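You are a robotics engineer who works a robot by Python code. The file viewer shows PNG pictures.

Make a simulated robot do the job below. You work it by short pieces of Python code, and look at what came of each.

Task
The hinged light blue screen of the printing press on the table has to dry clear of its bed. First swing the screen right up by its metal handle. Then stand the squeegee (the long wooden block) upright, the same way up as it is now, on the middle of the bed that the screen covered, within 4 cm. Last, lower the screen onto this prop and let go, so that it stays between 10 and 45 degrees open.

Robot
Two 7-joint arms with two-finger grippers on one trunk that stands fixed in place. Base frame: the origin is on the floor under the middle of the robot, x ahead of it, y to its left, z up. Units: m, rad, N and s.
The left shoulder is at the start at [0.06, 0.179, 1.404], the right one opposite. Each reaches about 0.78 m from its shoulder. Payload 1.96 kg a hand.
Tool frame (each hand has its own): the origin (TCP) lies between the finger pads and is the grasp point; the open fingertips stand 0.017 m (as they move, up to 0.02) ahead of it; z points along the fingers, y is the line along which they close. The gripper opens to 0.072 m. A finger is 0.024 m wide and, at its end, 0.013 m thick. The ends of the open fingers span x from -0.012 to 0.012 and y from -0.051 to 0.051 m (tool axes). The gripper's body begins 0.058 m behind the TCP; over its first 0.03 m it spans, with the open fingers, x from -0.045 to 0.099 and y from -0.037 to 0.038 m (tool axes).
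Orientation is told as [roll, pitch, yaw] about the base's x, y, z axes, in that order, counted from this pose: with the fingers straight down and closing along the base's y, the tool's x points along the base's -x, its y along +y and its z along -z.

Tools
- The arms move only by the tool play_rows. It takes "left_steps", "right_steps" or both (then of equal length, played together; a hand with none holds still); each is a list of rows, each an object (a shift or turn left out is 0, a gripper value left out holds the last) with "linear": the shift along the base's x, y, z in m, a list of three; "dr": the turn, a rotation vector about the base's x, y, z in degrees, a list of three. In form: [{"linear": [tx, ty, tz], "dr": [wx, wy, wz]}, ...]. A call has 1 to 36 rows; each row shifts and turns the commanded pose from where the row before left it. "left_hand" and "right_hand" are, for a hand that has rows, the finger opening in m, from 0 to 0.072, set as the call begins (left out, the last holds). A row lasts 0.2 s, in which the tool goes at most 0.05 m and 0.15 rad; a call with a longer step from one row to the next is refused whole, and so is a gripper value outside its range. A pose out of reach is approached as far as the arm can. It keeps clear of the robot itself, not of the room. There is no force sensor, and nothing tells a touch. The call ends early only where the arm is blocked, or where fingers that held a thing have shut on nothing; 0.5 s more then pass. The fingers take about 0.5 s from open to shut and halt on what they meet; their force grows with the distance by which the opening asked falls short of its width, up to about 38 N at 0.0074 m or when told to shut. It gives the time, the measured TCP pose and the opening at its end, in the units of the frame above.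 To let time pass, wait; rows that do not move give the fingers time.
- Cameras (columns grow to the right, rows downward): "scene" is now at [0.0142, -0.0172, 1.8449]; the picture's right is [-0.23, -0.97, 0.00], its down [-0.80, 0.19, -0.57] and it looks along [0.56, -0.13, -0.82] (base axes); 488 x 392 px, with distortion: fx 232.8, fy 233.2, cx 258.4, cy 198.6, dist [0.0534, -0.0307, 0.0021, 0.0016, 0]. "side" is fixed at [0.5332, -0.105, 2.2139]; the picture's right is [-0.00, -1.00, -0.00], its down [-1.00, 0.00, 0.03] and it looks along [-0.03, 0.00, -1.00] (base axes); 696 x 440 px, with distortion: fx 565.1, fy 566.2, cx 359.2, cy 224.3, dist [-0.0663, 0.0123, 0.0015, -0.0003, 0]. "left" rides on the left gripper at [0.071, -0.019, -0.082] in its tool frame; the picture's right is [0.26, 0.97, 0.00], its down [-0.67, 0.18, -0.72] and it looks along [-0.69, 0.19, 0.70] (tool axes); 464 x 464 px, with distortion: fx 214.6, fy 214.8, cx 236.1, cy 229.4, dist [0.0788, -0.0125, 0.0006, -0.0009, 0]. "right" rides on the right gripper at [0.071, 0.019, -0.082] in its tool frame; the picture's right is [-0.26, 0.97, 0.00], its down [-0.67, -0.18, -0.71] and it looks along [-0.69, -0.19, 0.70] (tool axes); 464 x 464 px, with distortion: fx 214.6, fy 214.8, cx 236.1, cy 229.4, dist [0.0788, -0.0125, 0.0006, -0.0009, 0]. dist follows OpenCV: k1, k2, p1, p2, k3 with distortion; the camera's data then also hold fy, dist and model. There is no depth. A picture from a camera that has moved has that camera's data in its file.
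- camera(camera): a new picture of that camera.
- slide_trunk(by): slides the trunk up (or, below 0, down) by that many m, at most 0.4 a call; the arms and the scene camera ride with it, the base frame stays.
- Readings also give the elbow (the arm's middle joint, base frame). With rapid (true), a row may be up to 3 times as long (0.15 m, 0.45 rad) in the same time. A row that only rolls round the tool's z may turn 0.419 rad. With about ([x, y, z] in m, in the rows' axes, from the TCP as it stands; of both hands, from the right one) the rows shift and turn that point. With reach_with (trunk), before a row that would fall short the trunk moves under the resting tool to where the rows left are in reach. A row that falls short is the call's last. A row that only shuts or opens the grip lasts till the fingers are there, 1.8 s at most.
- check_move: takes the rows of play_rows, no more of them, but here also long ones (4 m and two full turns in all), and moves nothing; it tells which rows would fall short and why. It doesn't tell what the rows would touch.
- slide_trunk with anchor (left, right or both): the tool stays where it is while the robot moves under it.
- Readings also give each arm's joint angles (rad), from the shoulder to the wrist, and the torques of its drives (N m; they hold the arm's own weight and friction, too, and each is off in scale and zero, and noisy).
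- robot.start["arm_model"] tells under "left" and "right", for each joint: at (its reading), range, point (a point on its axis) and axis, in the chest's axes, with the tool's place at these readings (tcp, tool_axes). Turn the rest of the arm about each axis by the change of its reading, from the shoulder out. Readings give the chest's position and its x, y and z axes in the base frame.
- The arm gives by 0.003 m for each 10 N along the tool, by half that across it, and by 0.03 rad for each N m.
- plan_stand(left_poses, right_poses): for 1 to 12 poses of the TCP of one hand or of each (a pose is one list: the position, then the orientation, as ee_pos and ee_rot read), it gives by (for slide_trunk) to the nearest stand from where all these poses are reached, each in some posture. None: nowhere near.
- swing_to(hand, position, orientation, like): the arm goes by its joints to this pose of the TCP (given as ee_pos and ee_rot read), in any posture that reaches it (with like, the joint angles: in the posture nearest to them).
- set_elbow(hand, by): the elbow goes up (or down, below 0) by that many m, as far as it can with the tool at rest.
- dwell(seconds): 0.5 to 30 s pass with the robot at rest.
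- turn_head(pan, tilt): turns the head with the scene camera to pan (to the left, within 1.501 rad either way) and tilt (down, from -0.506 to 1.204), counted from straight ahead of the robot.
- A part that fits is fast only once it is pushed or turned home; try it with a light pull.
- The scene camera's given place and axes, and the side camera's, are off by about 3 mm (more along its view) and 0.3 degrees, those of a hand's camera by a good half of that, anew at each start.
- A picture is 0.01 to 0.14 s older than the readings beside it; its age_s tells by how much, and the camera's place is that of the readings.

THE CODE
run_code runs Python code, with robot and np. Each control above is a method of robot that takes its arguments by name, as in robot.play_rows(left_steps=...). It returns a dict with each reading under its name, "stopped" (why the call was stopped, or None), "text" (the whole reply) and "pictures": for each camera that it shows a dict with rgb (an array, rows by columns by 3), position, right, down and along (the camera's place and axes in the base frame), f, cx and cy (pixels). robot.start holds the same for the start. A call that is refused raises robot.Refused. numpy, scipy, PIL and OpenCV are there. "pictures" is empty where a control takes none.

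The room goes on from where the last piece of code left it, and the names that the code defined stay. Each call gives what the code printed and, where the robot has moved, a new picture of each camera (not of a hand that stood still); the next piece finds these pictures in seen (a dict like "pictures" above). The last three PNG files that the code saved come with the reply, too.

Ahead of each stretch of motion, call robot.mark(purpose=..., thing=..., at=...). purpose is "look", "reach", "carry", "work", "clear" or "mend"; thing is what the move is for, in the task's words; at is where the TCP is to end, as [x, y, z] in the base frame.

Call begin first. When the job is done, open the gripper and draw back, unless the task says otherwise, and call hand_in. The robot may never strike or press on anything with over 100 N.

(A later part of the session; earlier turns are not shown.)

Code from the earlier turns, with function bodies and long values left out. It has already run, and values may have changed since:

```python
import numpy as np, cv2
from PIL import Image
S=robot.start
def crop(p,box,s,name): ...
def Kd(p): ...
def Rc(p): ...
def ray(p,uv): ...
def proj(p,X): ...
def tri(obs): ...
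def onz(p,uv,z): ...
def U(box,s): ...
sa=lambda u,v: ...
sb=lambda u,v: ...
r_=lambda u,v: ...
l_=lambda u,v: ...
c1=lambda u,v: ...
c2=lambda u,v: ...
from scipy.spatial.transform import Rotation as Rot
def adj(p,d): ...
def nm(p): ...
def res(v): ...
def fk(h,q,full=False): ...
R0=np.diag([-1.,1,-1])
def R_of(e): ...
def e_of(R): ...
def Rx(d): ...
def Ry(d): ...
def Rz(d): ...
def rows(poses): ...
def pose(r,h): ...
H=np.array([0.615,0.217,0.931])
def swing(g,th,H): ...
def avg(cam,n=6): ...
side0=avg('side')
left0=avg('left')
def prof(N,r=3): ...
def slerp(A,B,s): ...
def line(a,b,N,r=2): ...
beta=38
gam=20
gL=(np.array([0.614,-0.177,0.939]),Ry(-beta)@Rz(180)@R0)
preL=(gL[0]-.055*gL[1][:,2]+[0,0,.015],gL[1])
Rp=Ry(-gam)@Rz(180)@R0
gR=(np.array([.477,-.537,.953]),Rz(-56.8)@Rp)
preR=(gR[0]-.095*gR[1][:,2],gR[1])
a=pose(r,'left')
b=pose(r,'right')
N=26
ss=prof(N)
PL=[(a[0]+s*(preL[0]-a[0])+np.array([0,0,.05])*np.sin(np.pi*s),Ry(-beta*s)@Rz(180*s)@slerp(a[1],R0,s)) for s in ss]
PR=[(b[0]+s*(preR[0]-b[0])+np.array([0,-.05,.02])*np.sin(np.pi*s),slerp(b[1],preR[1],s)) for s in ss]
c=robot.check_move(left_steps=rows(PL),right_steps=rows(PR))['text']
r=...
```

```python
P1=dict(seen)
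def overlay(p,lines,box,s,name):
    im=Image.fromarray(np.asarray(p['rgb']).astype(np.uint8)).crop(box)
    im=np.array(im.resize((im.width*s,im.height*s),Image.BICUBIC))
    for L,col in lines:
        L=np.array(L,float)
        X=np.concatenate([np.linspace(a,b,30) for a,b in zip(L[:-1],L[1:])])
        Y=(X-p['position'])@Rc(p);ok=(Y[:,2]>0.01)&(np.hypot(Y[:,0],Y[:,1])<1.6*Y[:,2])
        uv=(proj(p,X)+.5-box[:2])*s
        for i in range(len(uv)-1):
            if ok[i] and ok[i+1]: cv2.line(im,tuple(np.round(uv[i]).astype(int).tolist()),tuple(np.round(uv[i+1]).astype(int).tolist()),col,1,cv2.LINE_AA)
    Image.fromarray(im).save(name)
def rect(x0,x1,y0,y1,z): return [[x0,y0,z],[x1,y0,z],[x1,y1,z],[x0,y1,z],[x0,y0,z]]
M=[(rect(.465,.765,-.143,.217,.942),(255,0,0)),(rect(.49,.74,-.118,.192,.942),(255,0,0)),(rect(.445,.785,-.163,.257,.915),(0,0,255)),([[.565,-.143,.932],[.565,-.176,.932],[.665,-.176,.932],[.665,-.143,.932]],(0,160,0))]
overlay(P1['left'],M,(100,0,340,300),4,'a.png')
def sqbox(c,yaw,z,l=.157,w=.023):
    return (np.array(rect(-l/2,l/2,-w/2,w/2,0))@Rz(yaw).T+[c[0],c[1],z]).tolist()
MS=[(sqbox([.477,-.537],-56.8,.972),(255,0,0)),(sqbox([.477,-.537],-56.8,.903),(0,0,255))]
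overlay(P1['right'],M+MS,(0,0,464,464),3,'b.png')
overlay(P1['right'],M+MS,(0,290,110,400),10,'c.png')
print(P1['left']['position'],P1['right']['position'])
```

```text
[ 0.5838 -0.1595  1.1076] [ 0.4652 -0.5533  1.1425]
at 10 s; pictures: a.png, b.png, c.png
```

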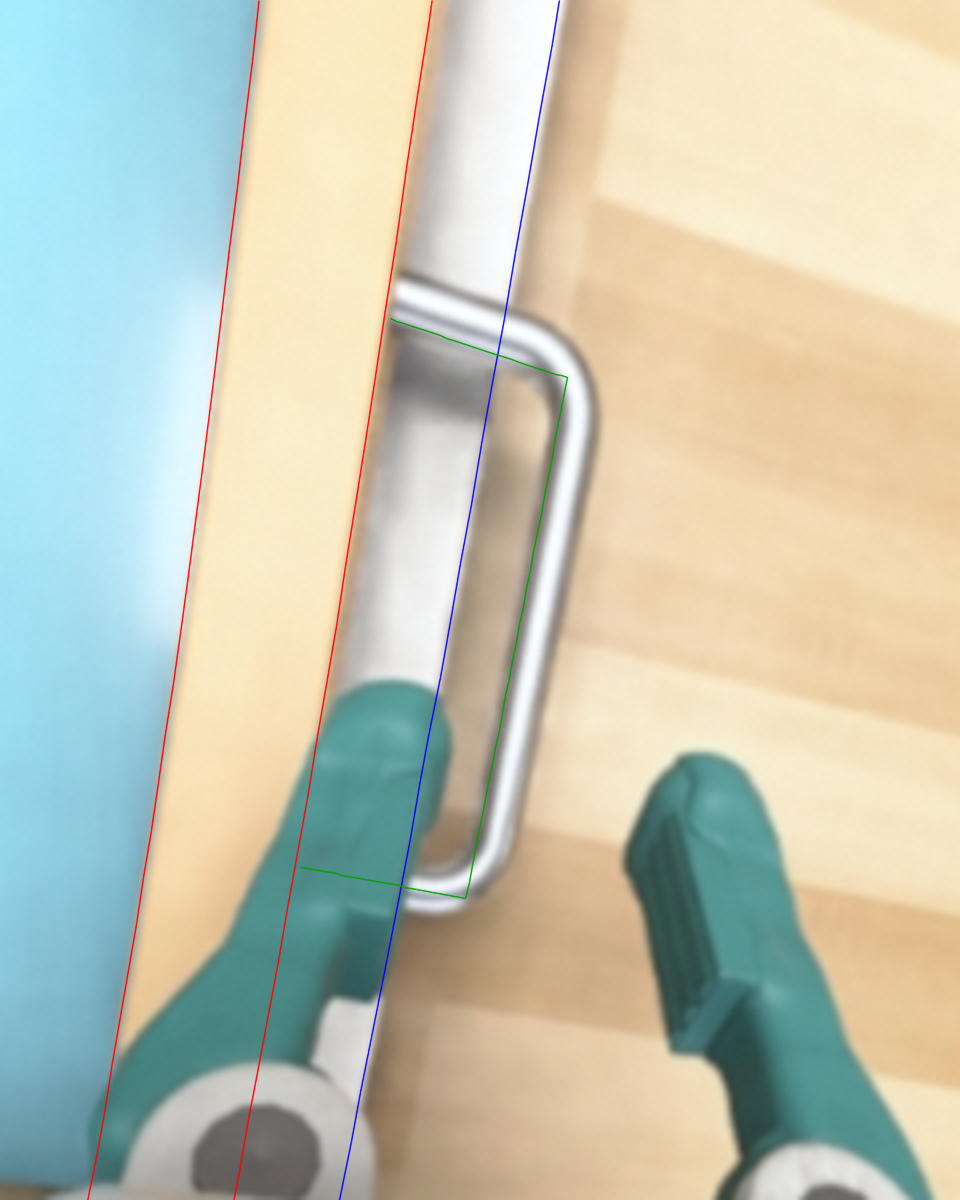

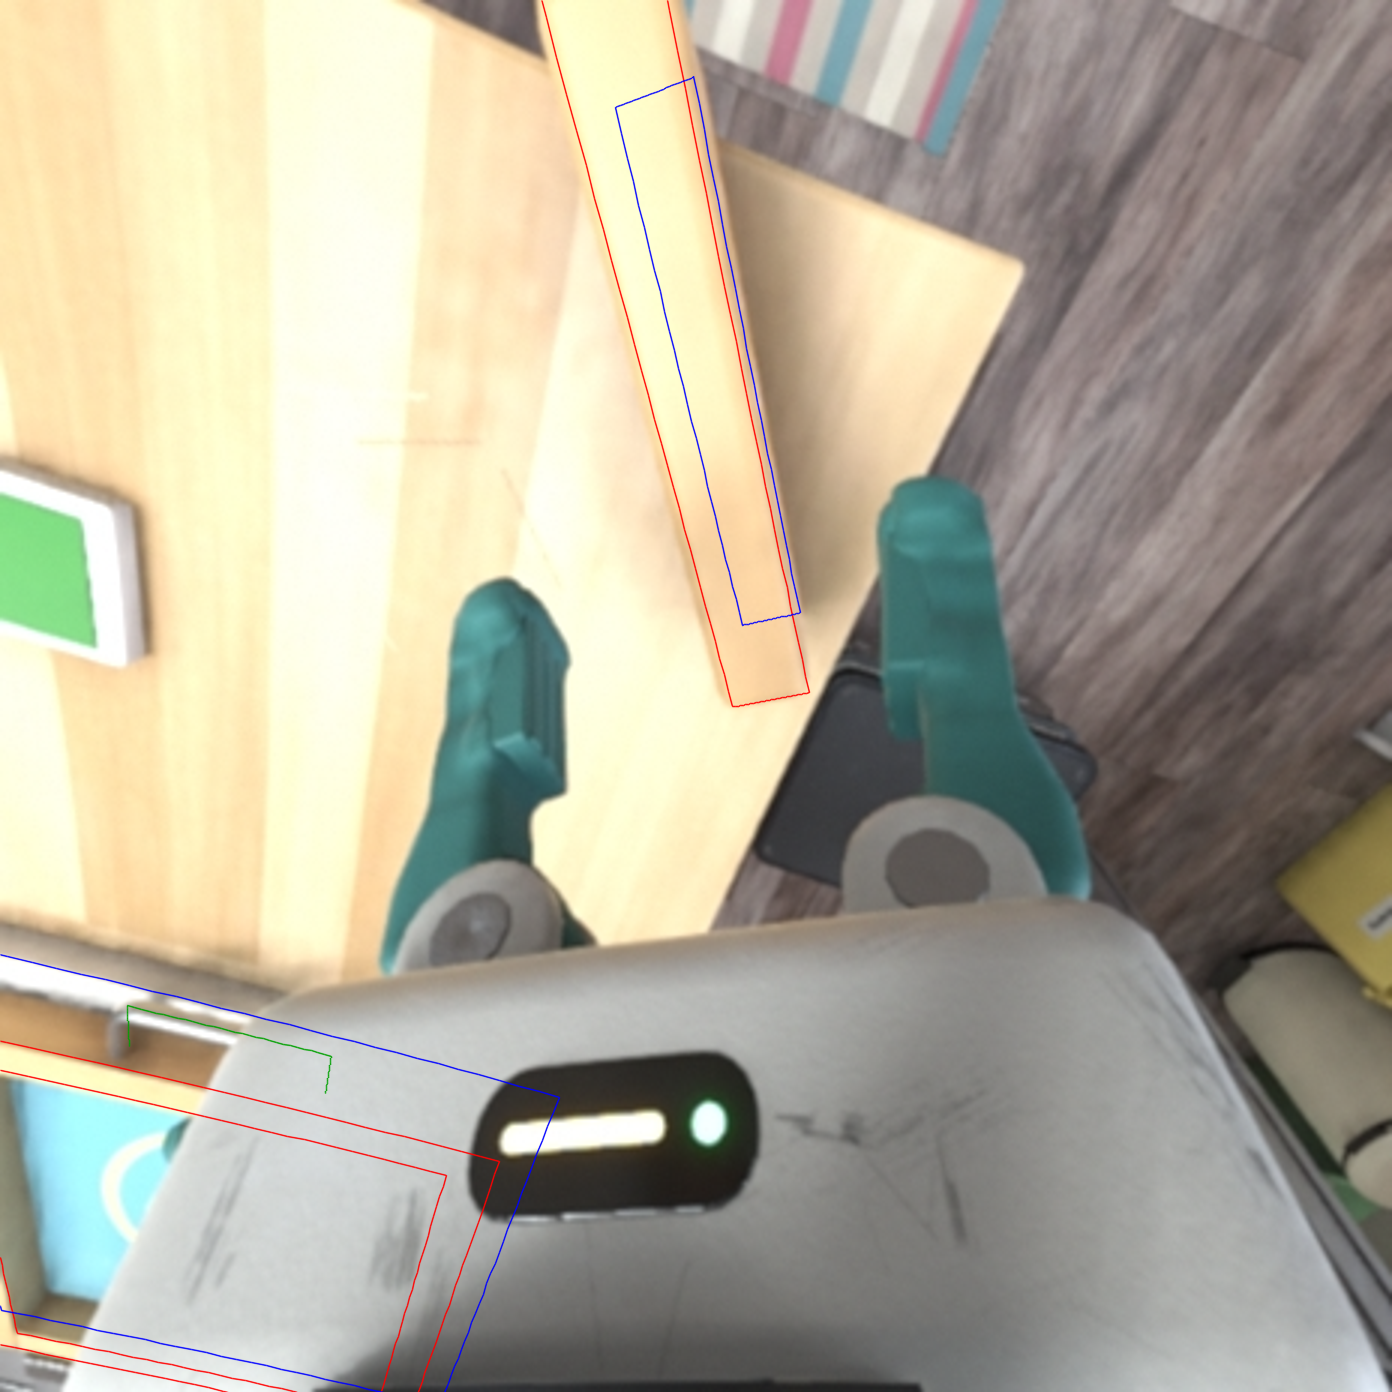

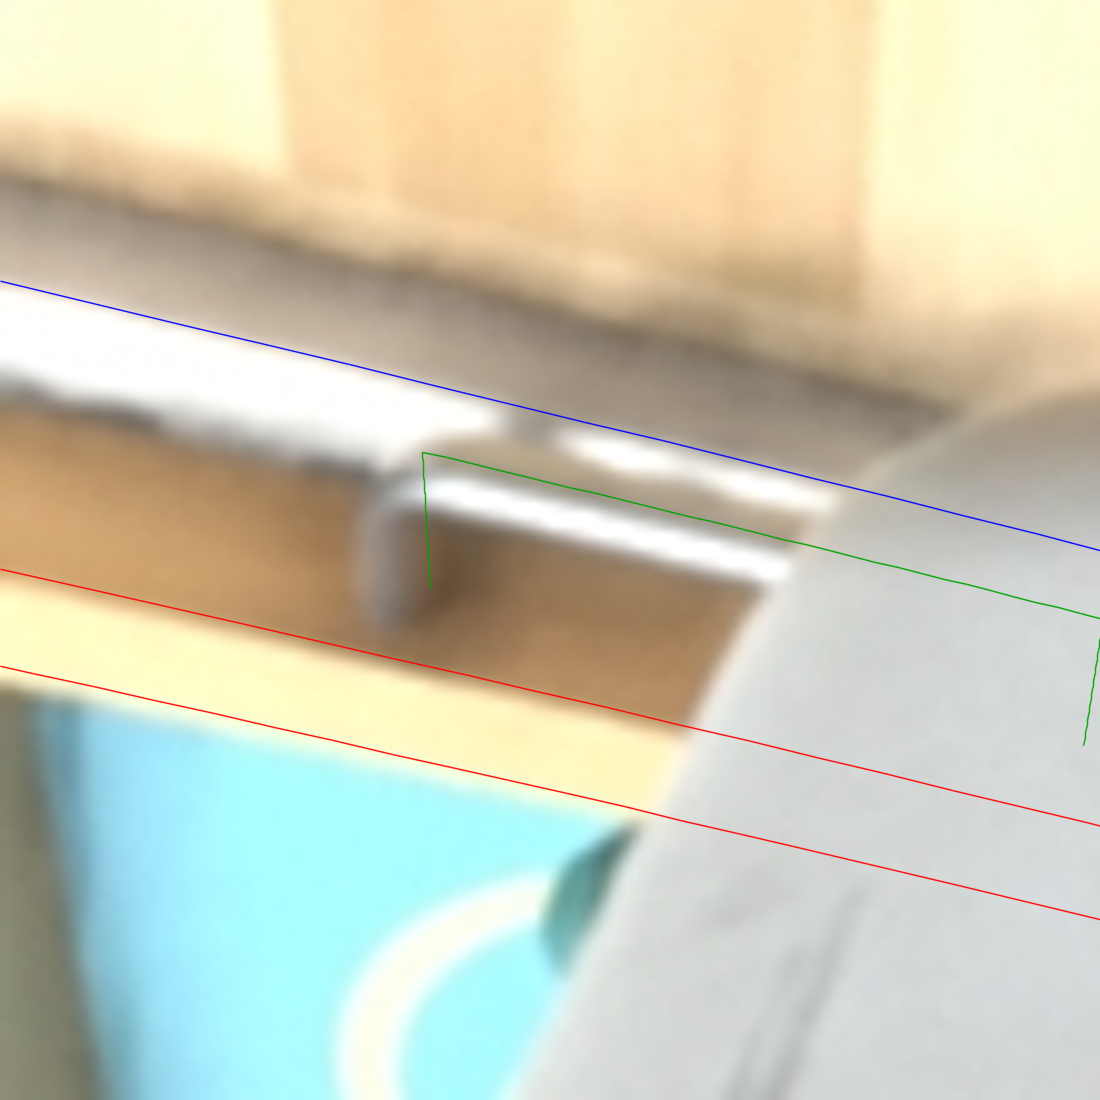

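```python
def triyz(obs):
    A=[];b=[]
    for p,uv in obs:
        o,v=ray(p,uv);n=np.array([v[2],-v[1]]);n/=np.linalg.norm(n);A.append(n);b.append(n@o[1:])
    return np.linalg.lstsq(np.array(A),np.array(b),rcond=None)[0]
def ony(p,uv,y):
    o,v=ray(p,uv);return o+v*(y-o[1])/v[1]
def onx(p,uv,x):
    o,v=ray(p,uv);return o+v*(x-o[0])/v[0]
la=lambda u,v:(P1['left'],U((100,0),4)(u,v)); rc=lambda u,v:(P1['right'],U((0,290),10)(u,v))
print('bar',triyz([la(543,600),rc(600,503)]))
print('bar edges',onz(*la(519,600),.936),onz(*la(568,600),.936))
print('frame top edge',triyz([la(362,500),rc(600,712)]))
print('frame inner top edge',triyz([la(203,500),rc(400,770)]))
print('bed edge',triyz([la(528,200),rc(200,332)]))
print('bed foot',ony(*rc(200,218),-.163),'frame foot',ony(*rc(100,412),-.143))
print('far leg',onz(*la(450,312),.936),onz(*rc(385,560),.936),'near leg',onz(*la(420,895),.936))
print('table corner',tri([(P1['right'],U((0,0),3)(1025,265)),sb(638,603),c2(745,632),r_(56,352)]))
crop(P1['scene'],(135,145,215,235),12,'a.png');crop(P1['left'],(404,330,464,420),10,'b.png')
```

```text
bar [-0.1793  0.935 ]
bar edges [ 0.6236 -0.1747  0.936 ] [ 0.6259 -0.184   0.936 ]
frame top edge [-0.1442  0.9433]
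frame inner top edge [-0.1194  0.9444]
bed edge [-0.1637  0.9159]
bed foot [ 0.7285 -0.163   0.8986] frame foot [ 0.7255 -0.143   0.9187]
far leg [ 0.6672 -0.1533  0.936 ] [ 0.6675 -0.1551  0.936 ] near leg [ 0.5643 -0.1667  0.936 ]
table corner (array([ 0.4031, -0.5981,  0.9006]), [[-0.6, 2.1], [0.2, 0.5], [0.1, 0.6], [0.4, 1.8]])
at 10 s; pictures: a.png, b.png
```

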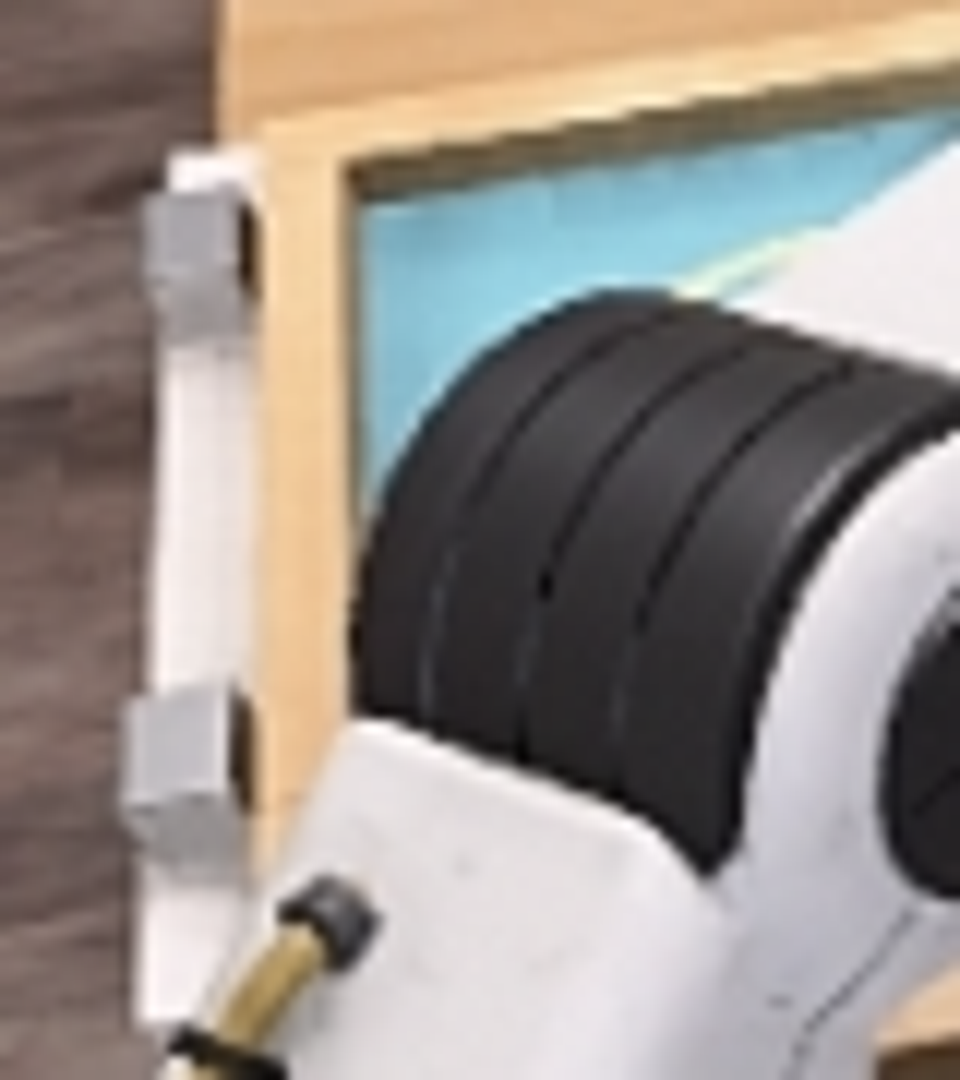

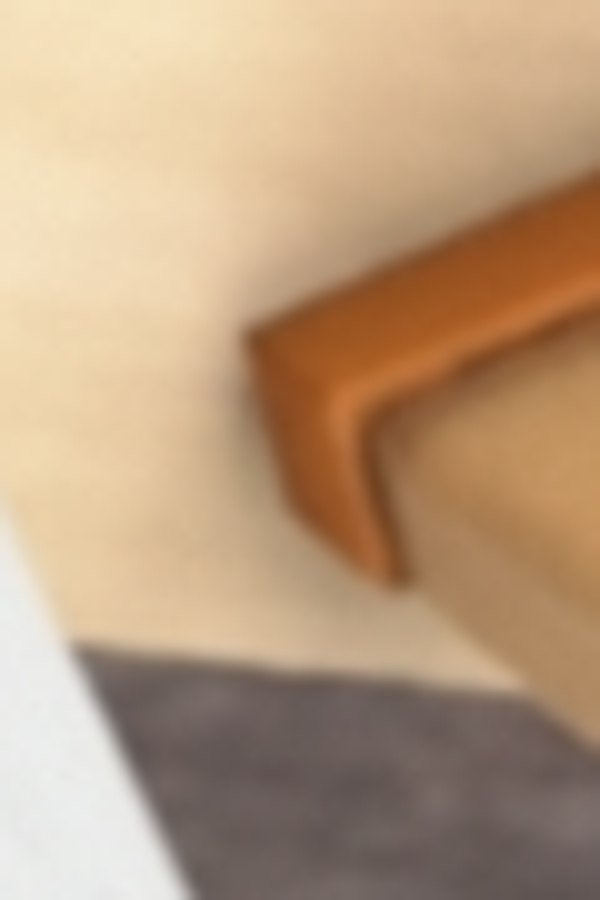

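```python
gL=(np.array([0.614,-0.1790,0.9395]),Ry(-beta)@Rz(180)@R0)
robot.mark(purpose='reach',thing='metal handle of the screen',at=gL[0].tolist())
r=robot.play_rows(left_steps=rows(line(pose(r,'left'),gL,6)));print(r['text'])
rfree=r
p=robot.camera(camera='left')['pictures']['left']
M=[(rect(.465,.765,-.144,.216,.944),(255,0,0)),(rect(.49,.74,-.119,.191,.944),(255,0,0)),(rect(.445,.785,-.164,.256,.916),(0,0,255)),([[.564,-.144,.935],[.564,-.1793,.935],[.667,-.1793,.935],[.667,-.144,.935]],(0,160,0))]
T,R=pose(r,'left')
overlay(p,M+[([T-.014*R[:,1],T+.014*R[:,1]],(255,0,255))],(100,0,380,320),4,'a.png')
```

```text
time: 11.5
left_ee_pos: [0.6123, -0.1789, 0.9394]
left_ee_rot: [-0.003, 0.66, 3.141]
left_opening: 0.0277
left_joint angles: [-0.586, 1.328, 0.255, 0.747, 2.142, -0.721, 1.246]
left_joint torques: [0.94, -17.84, 0.08, -6.29, -0.55, 0.11, 0.04]
left_elbow: [0.2786, 0.0209, 1.2052]
right_ee_pos: [0.4589, -0.5108, 1.0435]
right_ee_rot: [0.003, 0.344, 2.148]
right_opening: 0.0604
right_joint angles: [0.019, 0.801, -0.885, 1.592, -2.416, -0.738, -0.122]
right_joint torques: [0.43, -13.4, -6.23, -5.43, 0.02, 0.43, 0.02]
right_elbow: [0.2673, -0.2058, 1.3444]
left joints allow a turn about the tool's z of: [4.189, -1.92]
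trunk travel left (down, up): [-0.719, 0.271]
chest position: [0.0023, -0.0028, 1.1733]
chest axes: [[1.0, 0.0, -0.0021], [0.0, 1.0, 0.0016], [0.0021, -0.0016, 1.0]]
head pan, tilt: [-0.236, 0.958]
at 11 s; pictures: scene, left, side, a.png
```

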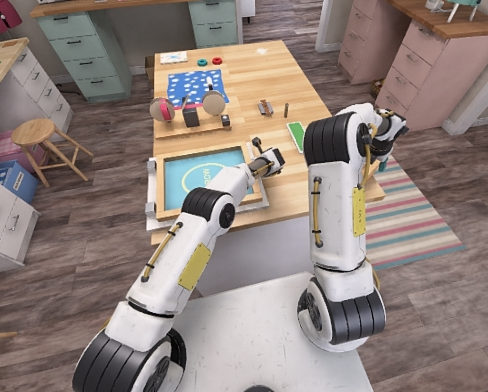

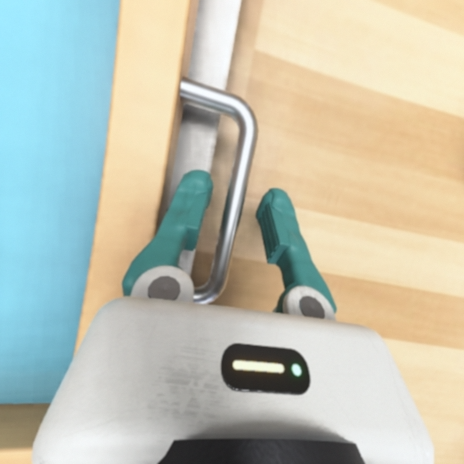

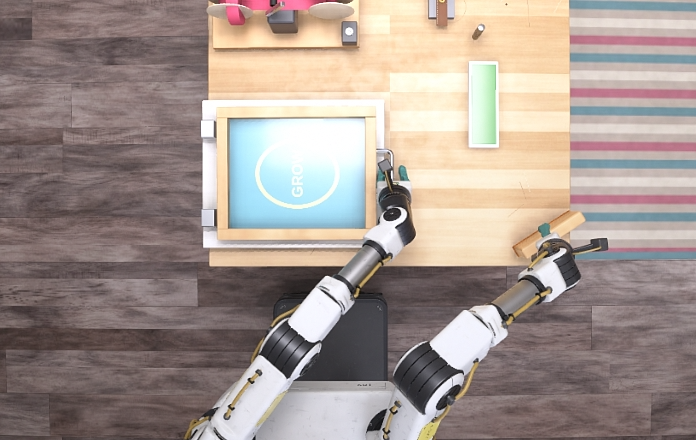

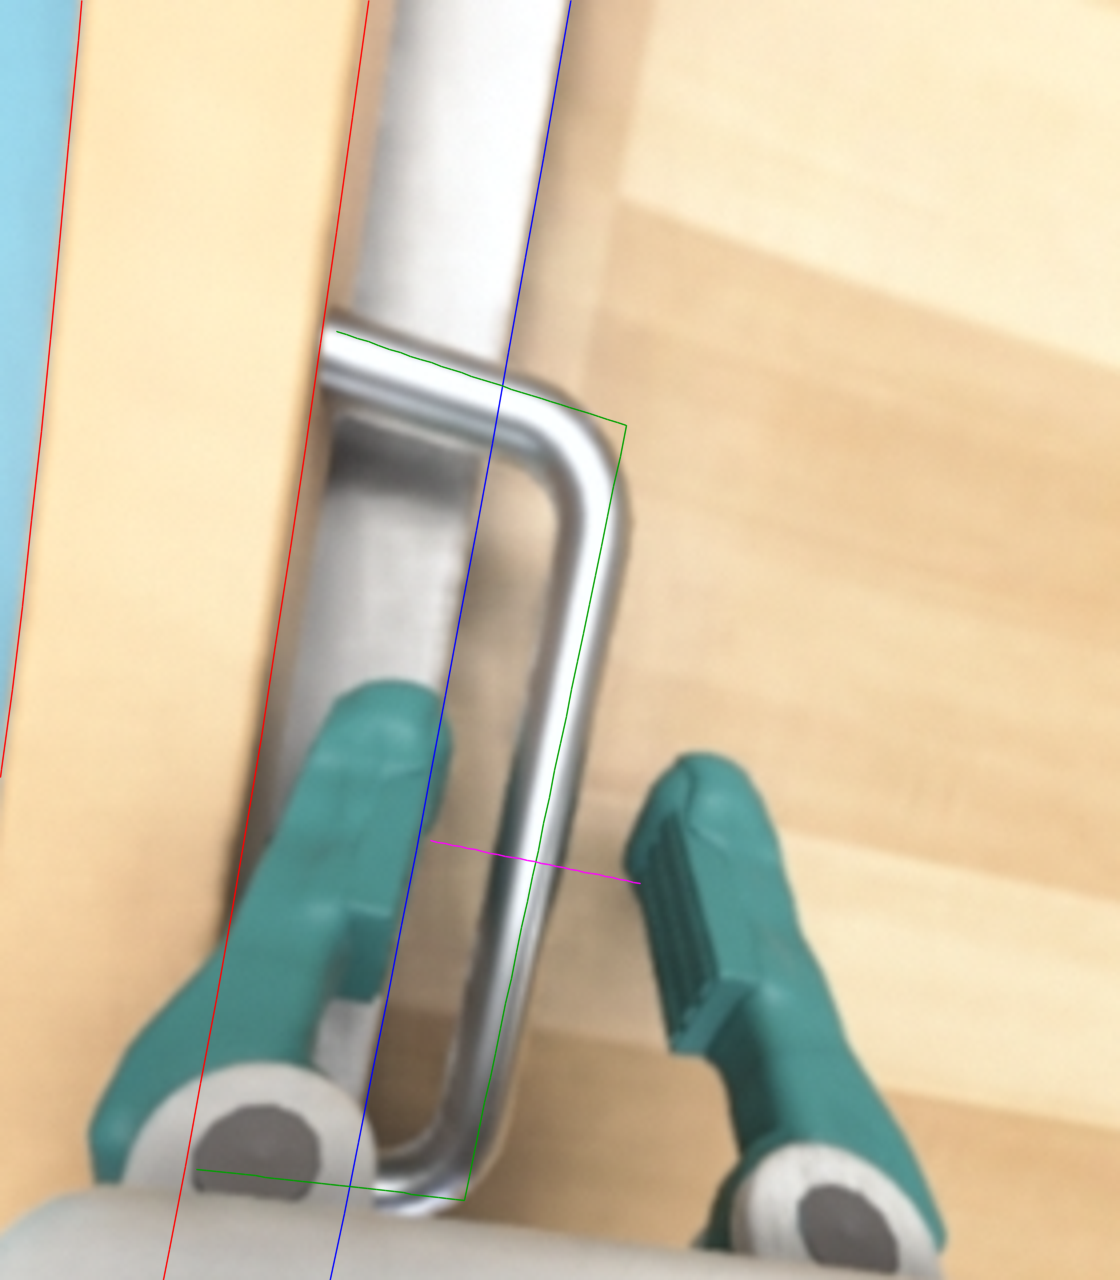

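```python
lb=lambda u,v,p=p:(p,U((100,0),4)(u,v))
for z in (.931,.933,.935,.937):
    print(z,onz(*lb(430,385),z)[0],onz(*la(450,312),z)[0],onz(*lb(400,1182),z)[0],onz(*la(420,895),z)[0])
r=robot.play_rows(left_steps=[{'linear':[0,0.0007,-0.001]}],left_hand=0.0);print(r['text'])
rgrip=r
p=robot.camera(camera='left')['pictures']['left'];pgrip=p
crop(p,(100,0,380,320),3,'a.png')
sideC=avg('side',3)
```

```text
0.931 0.666297172705964 0.6696254453112813 0.5635735346167744 0.5637696208910818
0.933 0.6654774928980395 0.6686534697131921 0.5645008554566252 0.5639964655016019
0.935 0.6646578130901148 0.6676814941151028 0.5654281762964759 0.5642233101121219
0.937 0.6638381332821903 0.6667095185170135 0.5663554971363267 0.5644501547226419
time: 12.2
left_ee_pos: [0.6149, -0.176, 0.9379]
left_ee_rot: [-0.008, 0.658, 3.141]
left_opening: 0.0
left_joint angles: [-0.585, 1.339, 0.257, 0.735, 2.143, -0.728, 1.239]
left_joint torques: [-1.37, -21.43, 0.9, -7.06, -0.75, 1.19, 0.04]
left_elbow: [0.2844, 0.0215, 1.2033]
right_ee_pos: [0.4608, -0.5098, 1.0434]
right_ee_rot: [0.003, 0.344, 2.149]
right_opening: 0.0604
right_joint angles: [0.021, 0.801, -0.885, 1.59, -2.416, -0.738, -0.122]
right_joint torques: [0.74, -14.46, -6.29, -5.13, 0.05, 0.52, -0.03]
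right_elbow: [0.2681, -0.2086, 1.3462]
left joints allow a turn about the tool's z of: [4.189, -1.92]
trunk travel left (down, up): [-0.719, 0.271]
chest position: [0.003, -0.0009, 1.1744]
chest axes: [[1.0, 0.0004, -0.0029], [-0.0004, 1.0, 0.0007], [0.0029, -0.0007, 1.0]]
head pan, tilt: [-0.236, 0.958]
at 12 s; pictures: scene, left, side, a.png
```

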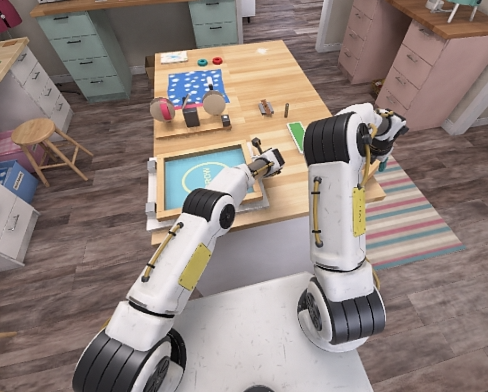

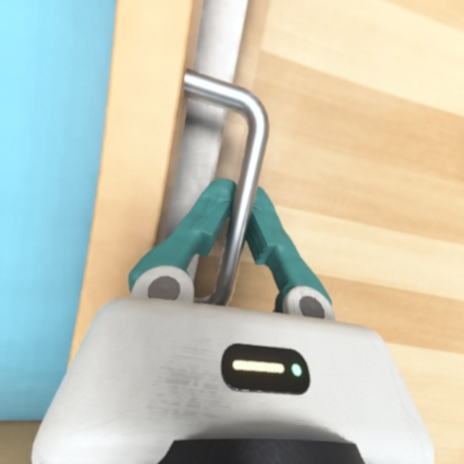

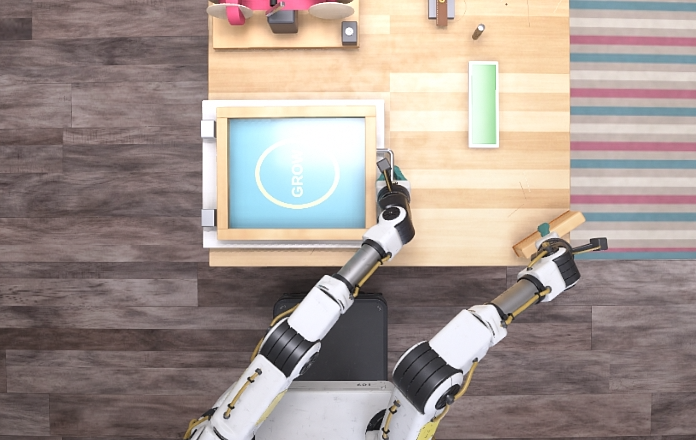

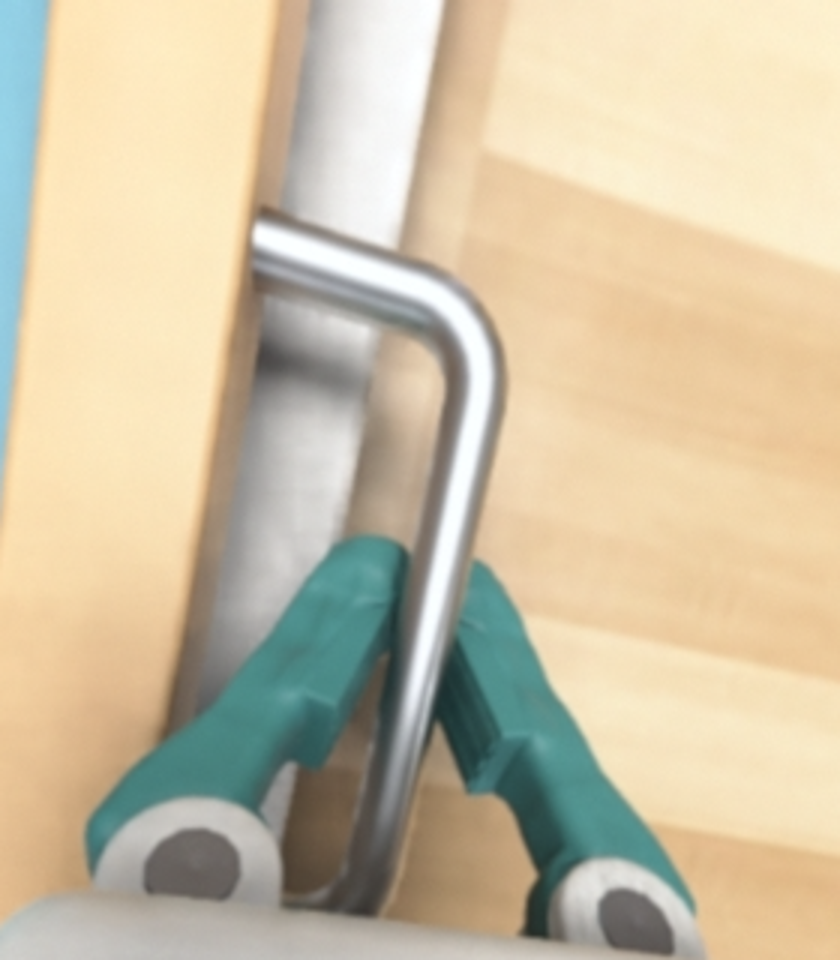

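```python
def jac(h,q):
    q=np.array(q,float);T,R=fk(h,q);J=np.zeros((6,7))
    for i in range(7):
        d=q.copy();d[i]+=1e-5;T2,R2=fk(h,d);J[:3,i]=(T2-T)/1e-5;J[3:,i]=Rot.from_matrix(R2@np.linalg.inv(R)).as_rotvec()/1e-5
    return J
J=jac('left',rgrip['left_joint angles'])
dt=np.array(rgrip['left_joint torques'])-np.array(rfree['left_joint torques'])
W=np.diag(1/np.array([.6,.8,.3,.3,.08,.1,.05]))
F=np.linalg.lstsq(W@J[:3].T,-W@dt,rcond=None)[0];print('force on hand',F,'res',dt+J[:3].T@F)
pg=avg('left',4)
lc=lambda u,v:(pgrip,U((100,0),3)(u,v))
for z in (.933,.938,.943,.948,.953):
    print(z,'far leg',onz(*lc(345,272),z),'bar',onz(*lc(428,500),z)[1],onz(*lc(485,500),z)[1],'frame edge',onz(*lc(222,500),z+.01)[1],'inner',onz(*lc(27,250),z+.01)[1])
print('before: frame',onz(*lb(283,600),.944)[1],onz(*lb(48,300),.944)[1],'bar',onz(*lb(527,700),.934)[1],onz(*lb(598,700),.934)[1])
crop(pg,(170,150,310,320),7,'a.png')
crop(avg('right',4),(0,290,110,400),10,'b.png')
crop(sideC,(360,135,420,205),14,'c.png')
```

```text
force on hand [-2.4515  4.9088 -1.267 ] res [-0.472  -1.6518 -0.2135  0.6689 -0.0788  0.0408  0.    ]
0.933 far leg [ 0.6699 -0.1552  0.933 ] bar -0.17568519567990315 -0.1855349625773746 frame edge -0.1438187752032402 inner -0.11520468073461457
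0.938 far leg [ 0.6678 -0.1554  0.938 ] bar -0.17492440361652717 -0.1843406420413986 frame edge -0.1445225022687209 inner -0.11728939691537636
0.943 far leg [ 0.6656 -0.1555  0.943 ] bar -0.17416361155315113 -0.18314632150542262 frame edge -0.14522622933420157 inner -0.11937411309613821
0.948 far leg [ 0.6634 -0.1557  0.948 ] bar -0.17340281948977512 -0.18195200096944664 frame edge -0.14592995639968226 inner -0.12145882927690006
0.953 far leg [ 0.6613 -0.1558  0.953 ] bar -0.1726420274263991 -0.18075768043347062 frame edge -0.14663368346516295 inner -0.12354354545766191
before: frame -0.14408849599942644 -0.1185173903463765 bar -0.1740328952693885 -0.1832705212817154
at 12 s; pictures: a.png, b.png, c.png
```

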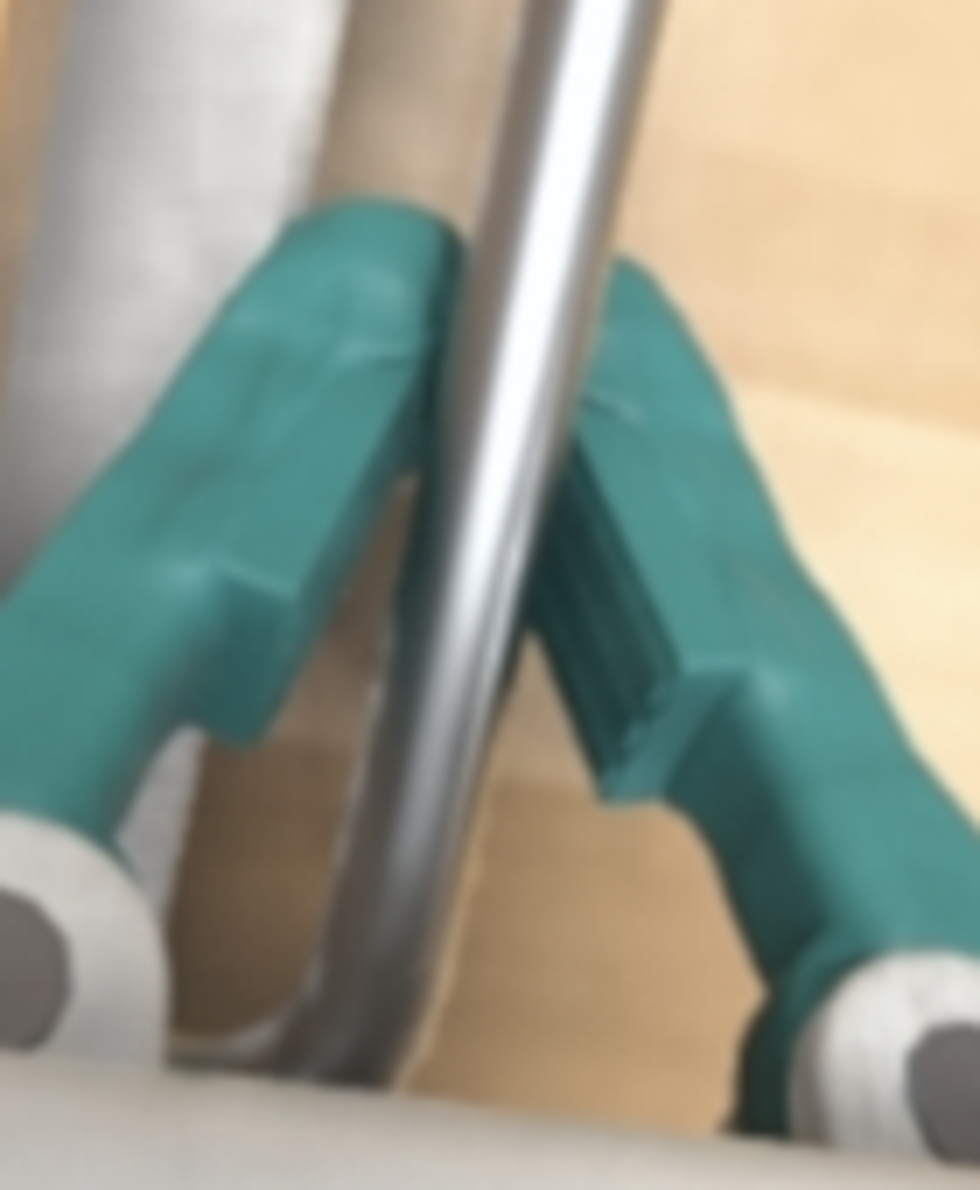

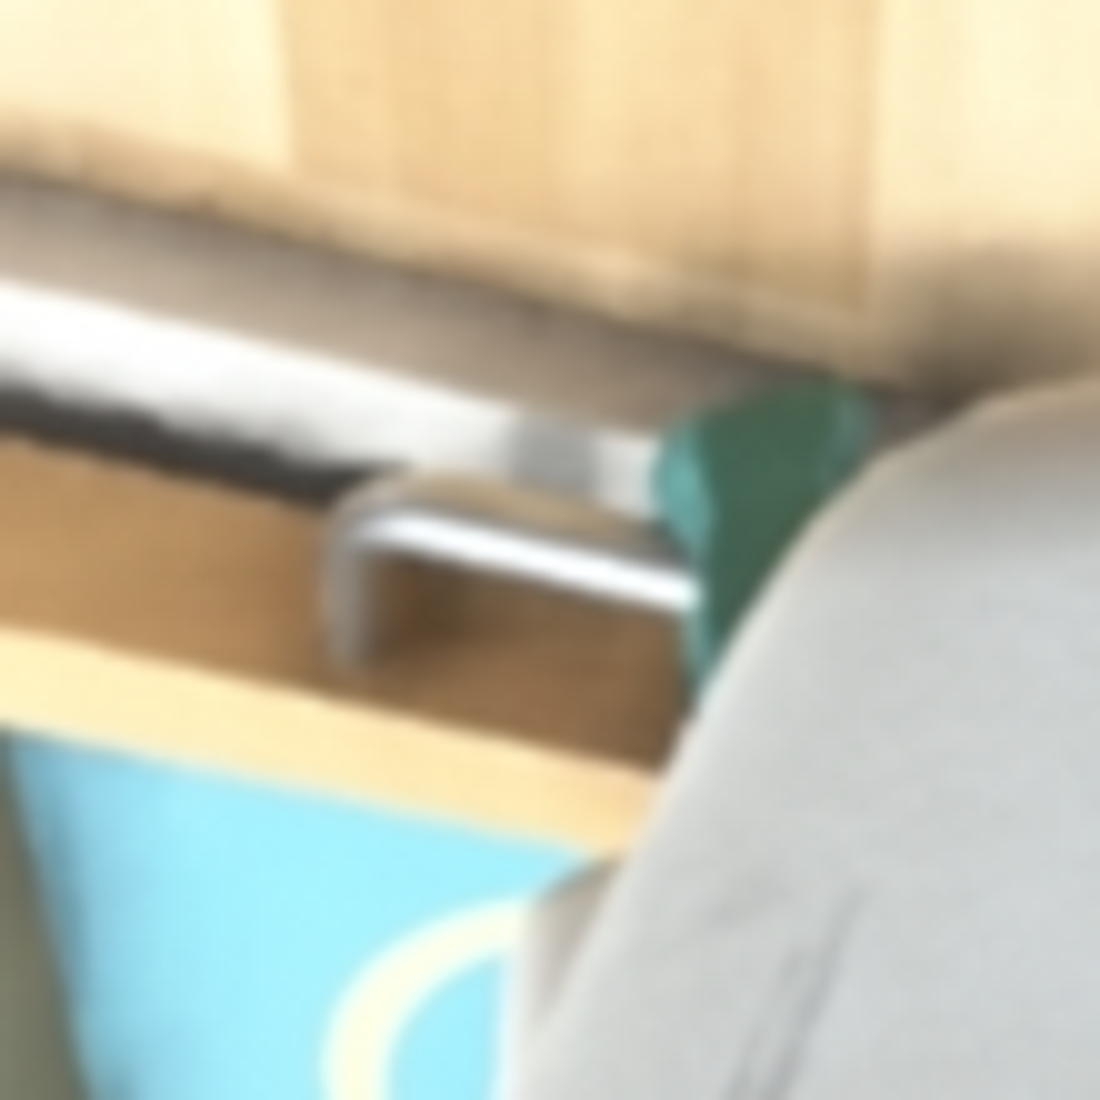

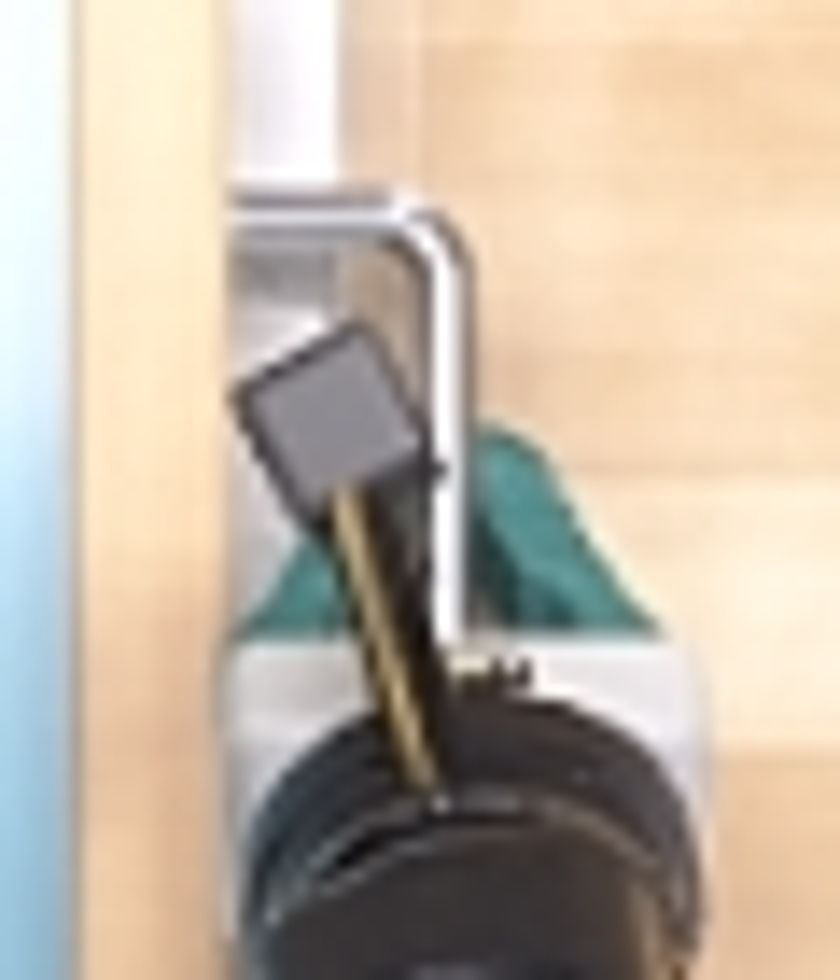

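```python
H=np.array([0.615,0.216,0.932])
g0=(np.array([0.6123,-0.1755,0.9384]),gL[1])
cmdL=(np.array([0.6123,-0.1782,0.9384]),gL[1])
PL=[cmdL]+[swing(g0,30*s,H) for s in prof(10,2)[1:]]
robot.mark(purpose='work',thing='screen, swung up by its metal handle',at=swing(g0,95,H)[0].tolist())
r=robot.play_rows(left_steps=rows(PL));print(r['text']);cmdL=PL[-1];print(cmdL[0],e_of(cmdL[1]))
r30=r
def scr(th,H,col=(255,0,0)):
    f=lambda L:((np.array(L)-H)@Rx(-th).T+H).tolist()
    return [(f(rect(.465,.765,-.144,.216,.944)),col),(f(rect(.465,.765,-.144,.216,.920)),(255,0,255)),(f(rect(.49,.74,-.119,.191,.944)),col),(f([[.564,-.144,.934],[.564,-.1787,.934],[.667,-.1787,.934],[.667,-.144,.934]]),(0,160,0)),(rect(.445,.785,-.164,.256,.916),(0,0,255))]
side30=avg('side',3);left30=avg('left',2);scene30=avg('scene',3)
overlay(side30,scr(31,H),(180,80,420,280),5,'a.png');overlay(left30,scr(31,H),(0,0,464,464),2,'b.png');overlay(scene30,scr(31,H),(130,100,300,240),7,'c.png')
```

```text
time: 14.6
left_ee_pos: [0.6123, -0.1243, 1.1354]
left_ee_rot: [0.632, 0.564, -2.775]
left_opening: 0.0
left_joint angles: [-0.086, 0.731, 0.597, 1.358, 2.426, -0.377, 1.134]
left_joint torques: [4.25, -13.91, -1.35, -6.46, -0.69, -0.25, 0.12]
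left_elbow: [0.2586, 0.1436, 1.3556]
right_ee_pos: [0.4598, -0.5111, 1.0431]
right_ee_rot: [0.001, 0.344, 2.148]
right_opening: 0.0604
right_joint angles: [0.017, 0.801, -0.885, 1.592, -2.416, -0.738, -0.12]
right_joint torques: [-0.13, -14.08, -6.39, -4.77, 0.02, 0.57, 0.02]
right_elbow: [0.2681, -0.2086, 1.3462]
left joints allow a turn about the tool's z of: [4.363, -2.094]
trunk travel left (down, up): [-0.719, 0.271]
chest position: [0.0026, -0.0034, 1.1734]
chest axes: [[1.0, -0.0002, -0.0019], [0.0002, 1.0, 0.0027], [0.0019, -0.0027, 1.0]]
head pan, tilt: [-0.236, 0.958]
[ 0.6123 -0.1198  1.1333] [ 0.6323  0.5624 -2.7692]
at 15 s; pictures: scene, left, side, a.png, b.png, c.png
```

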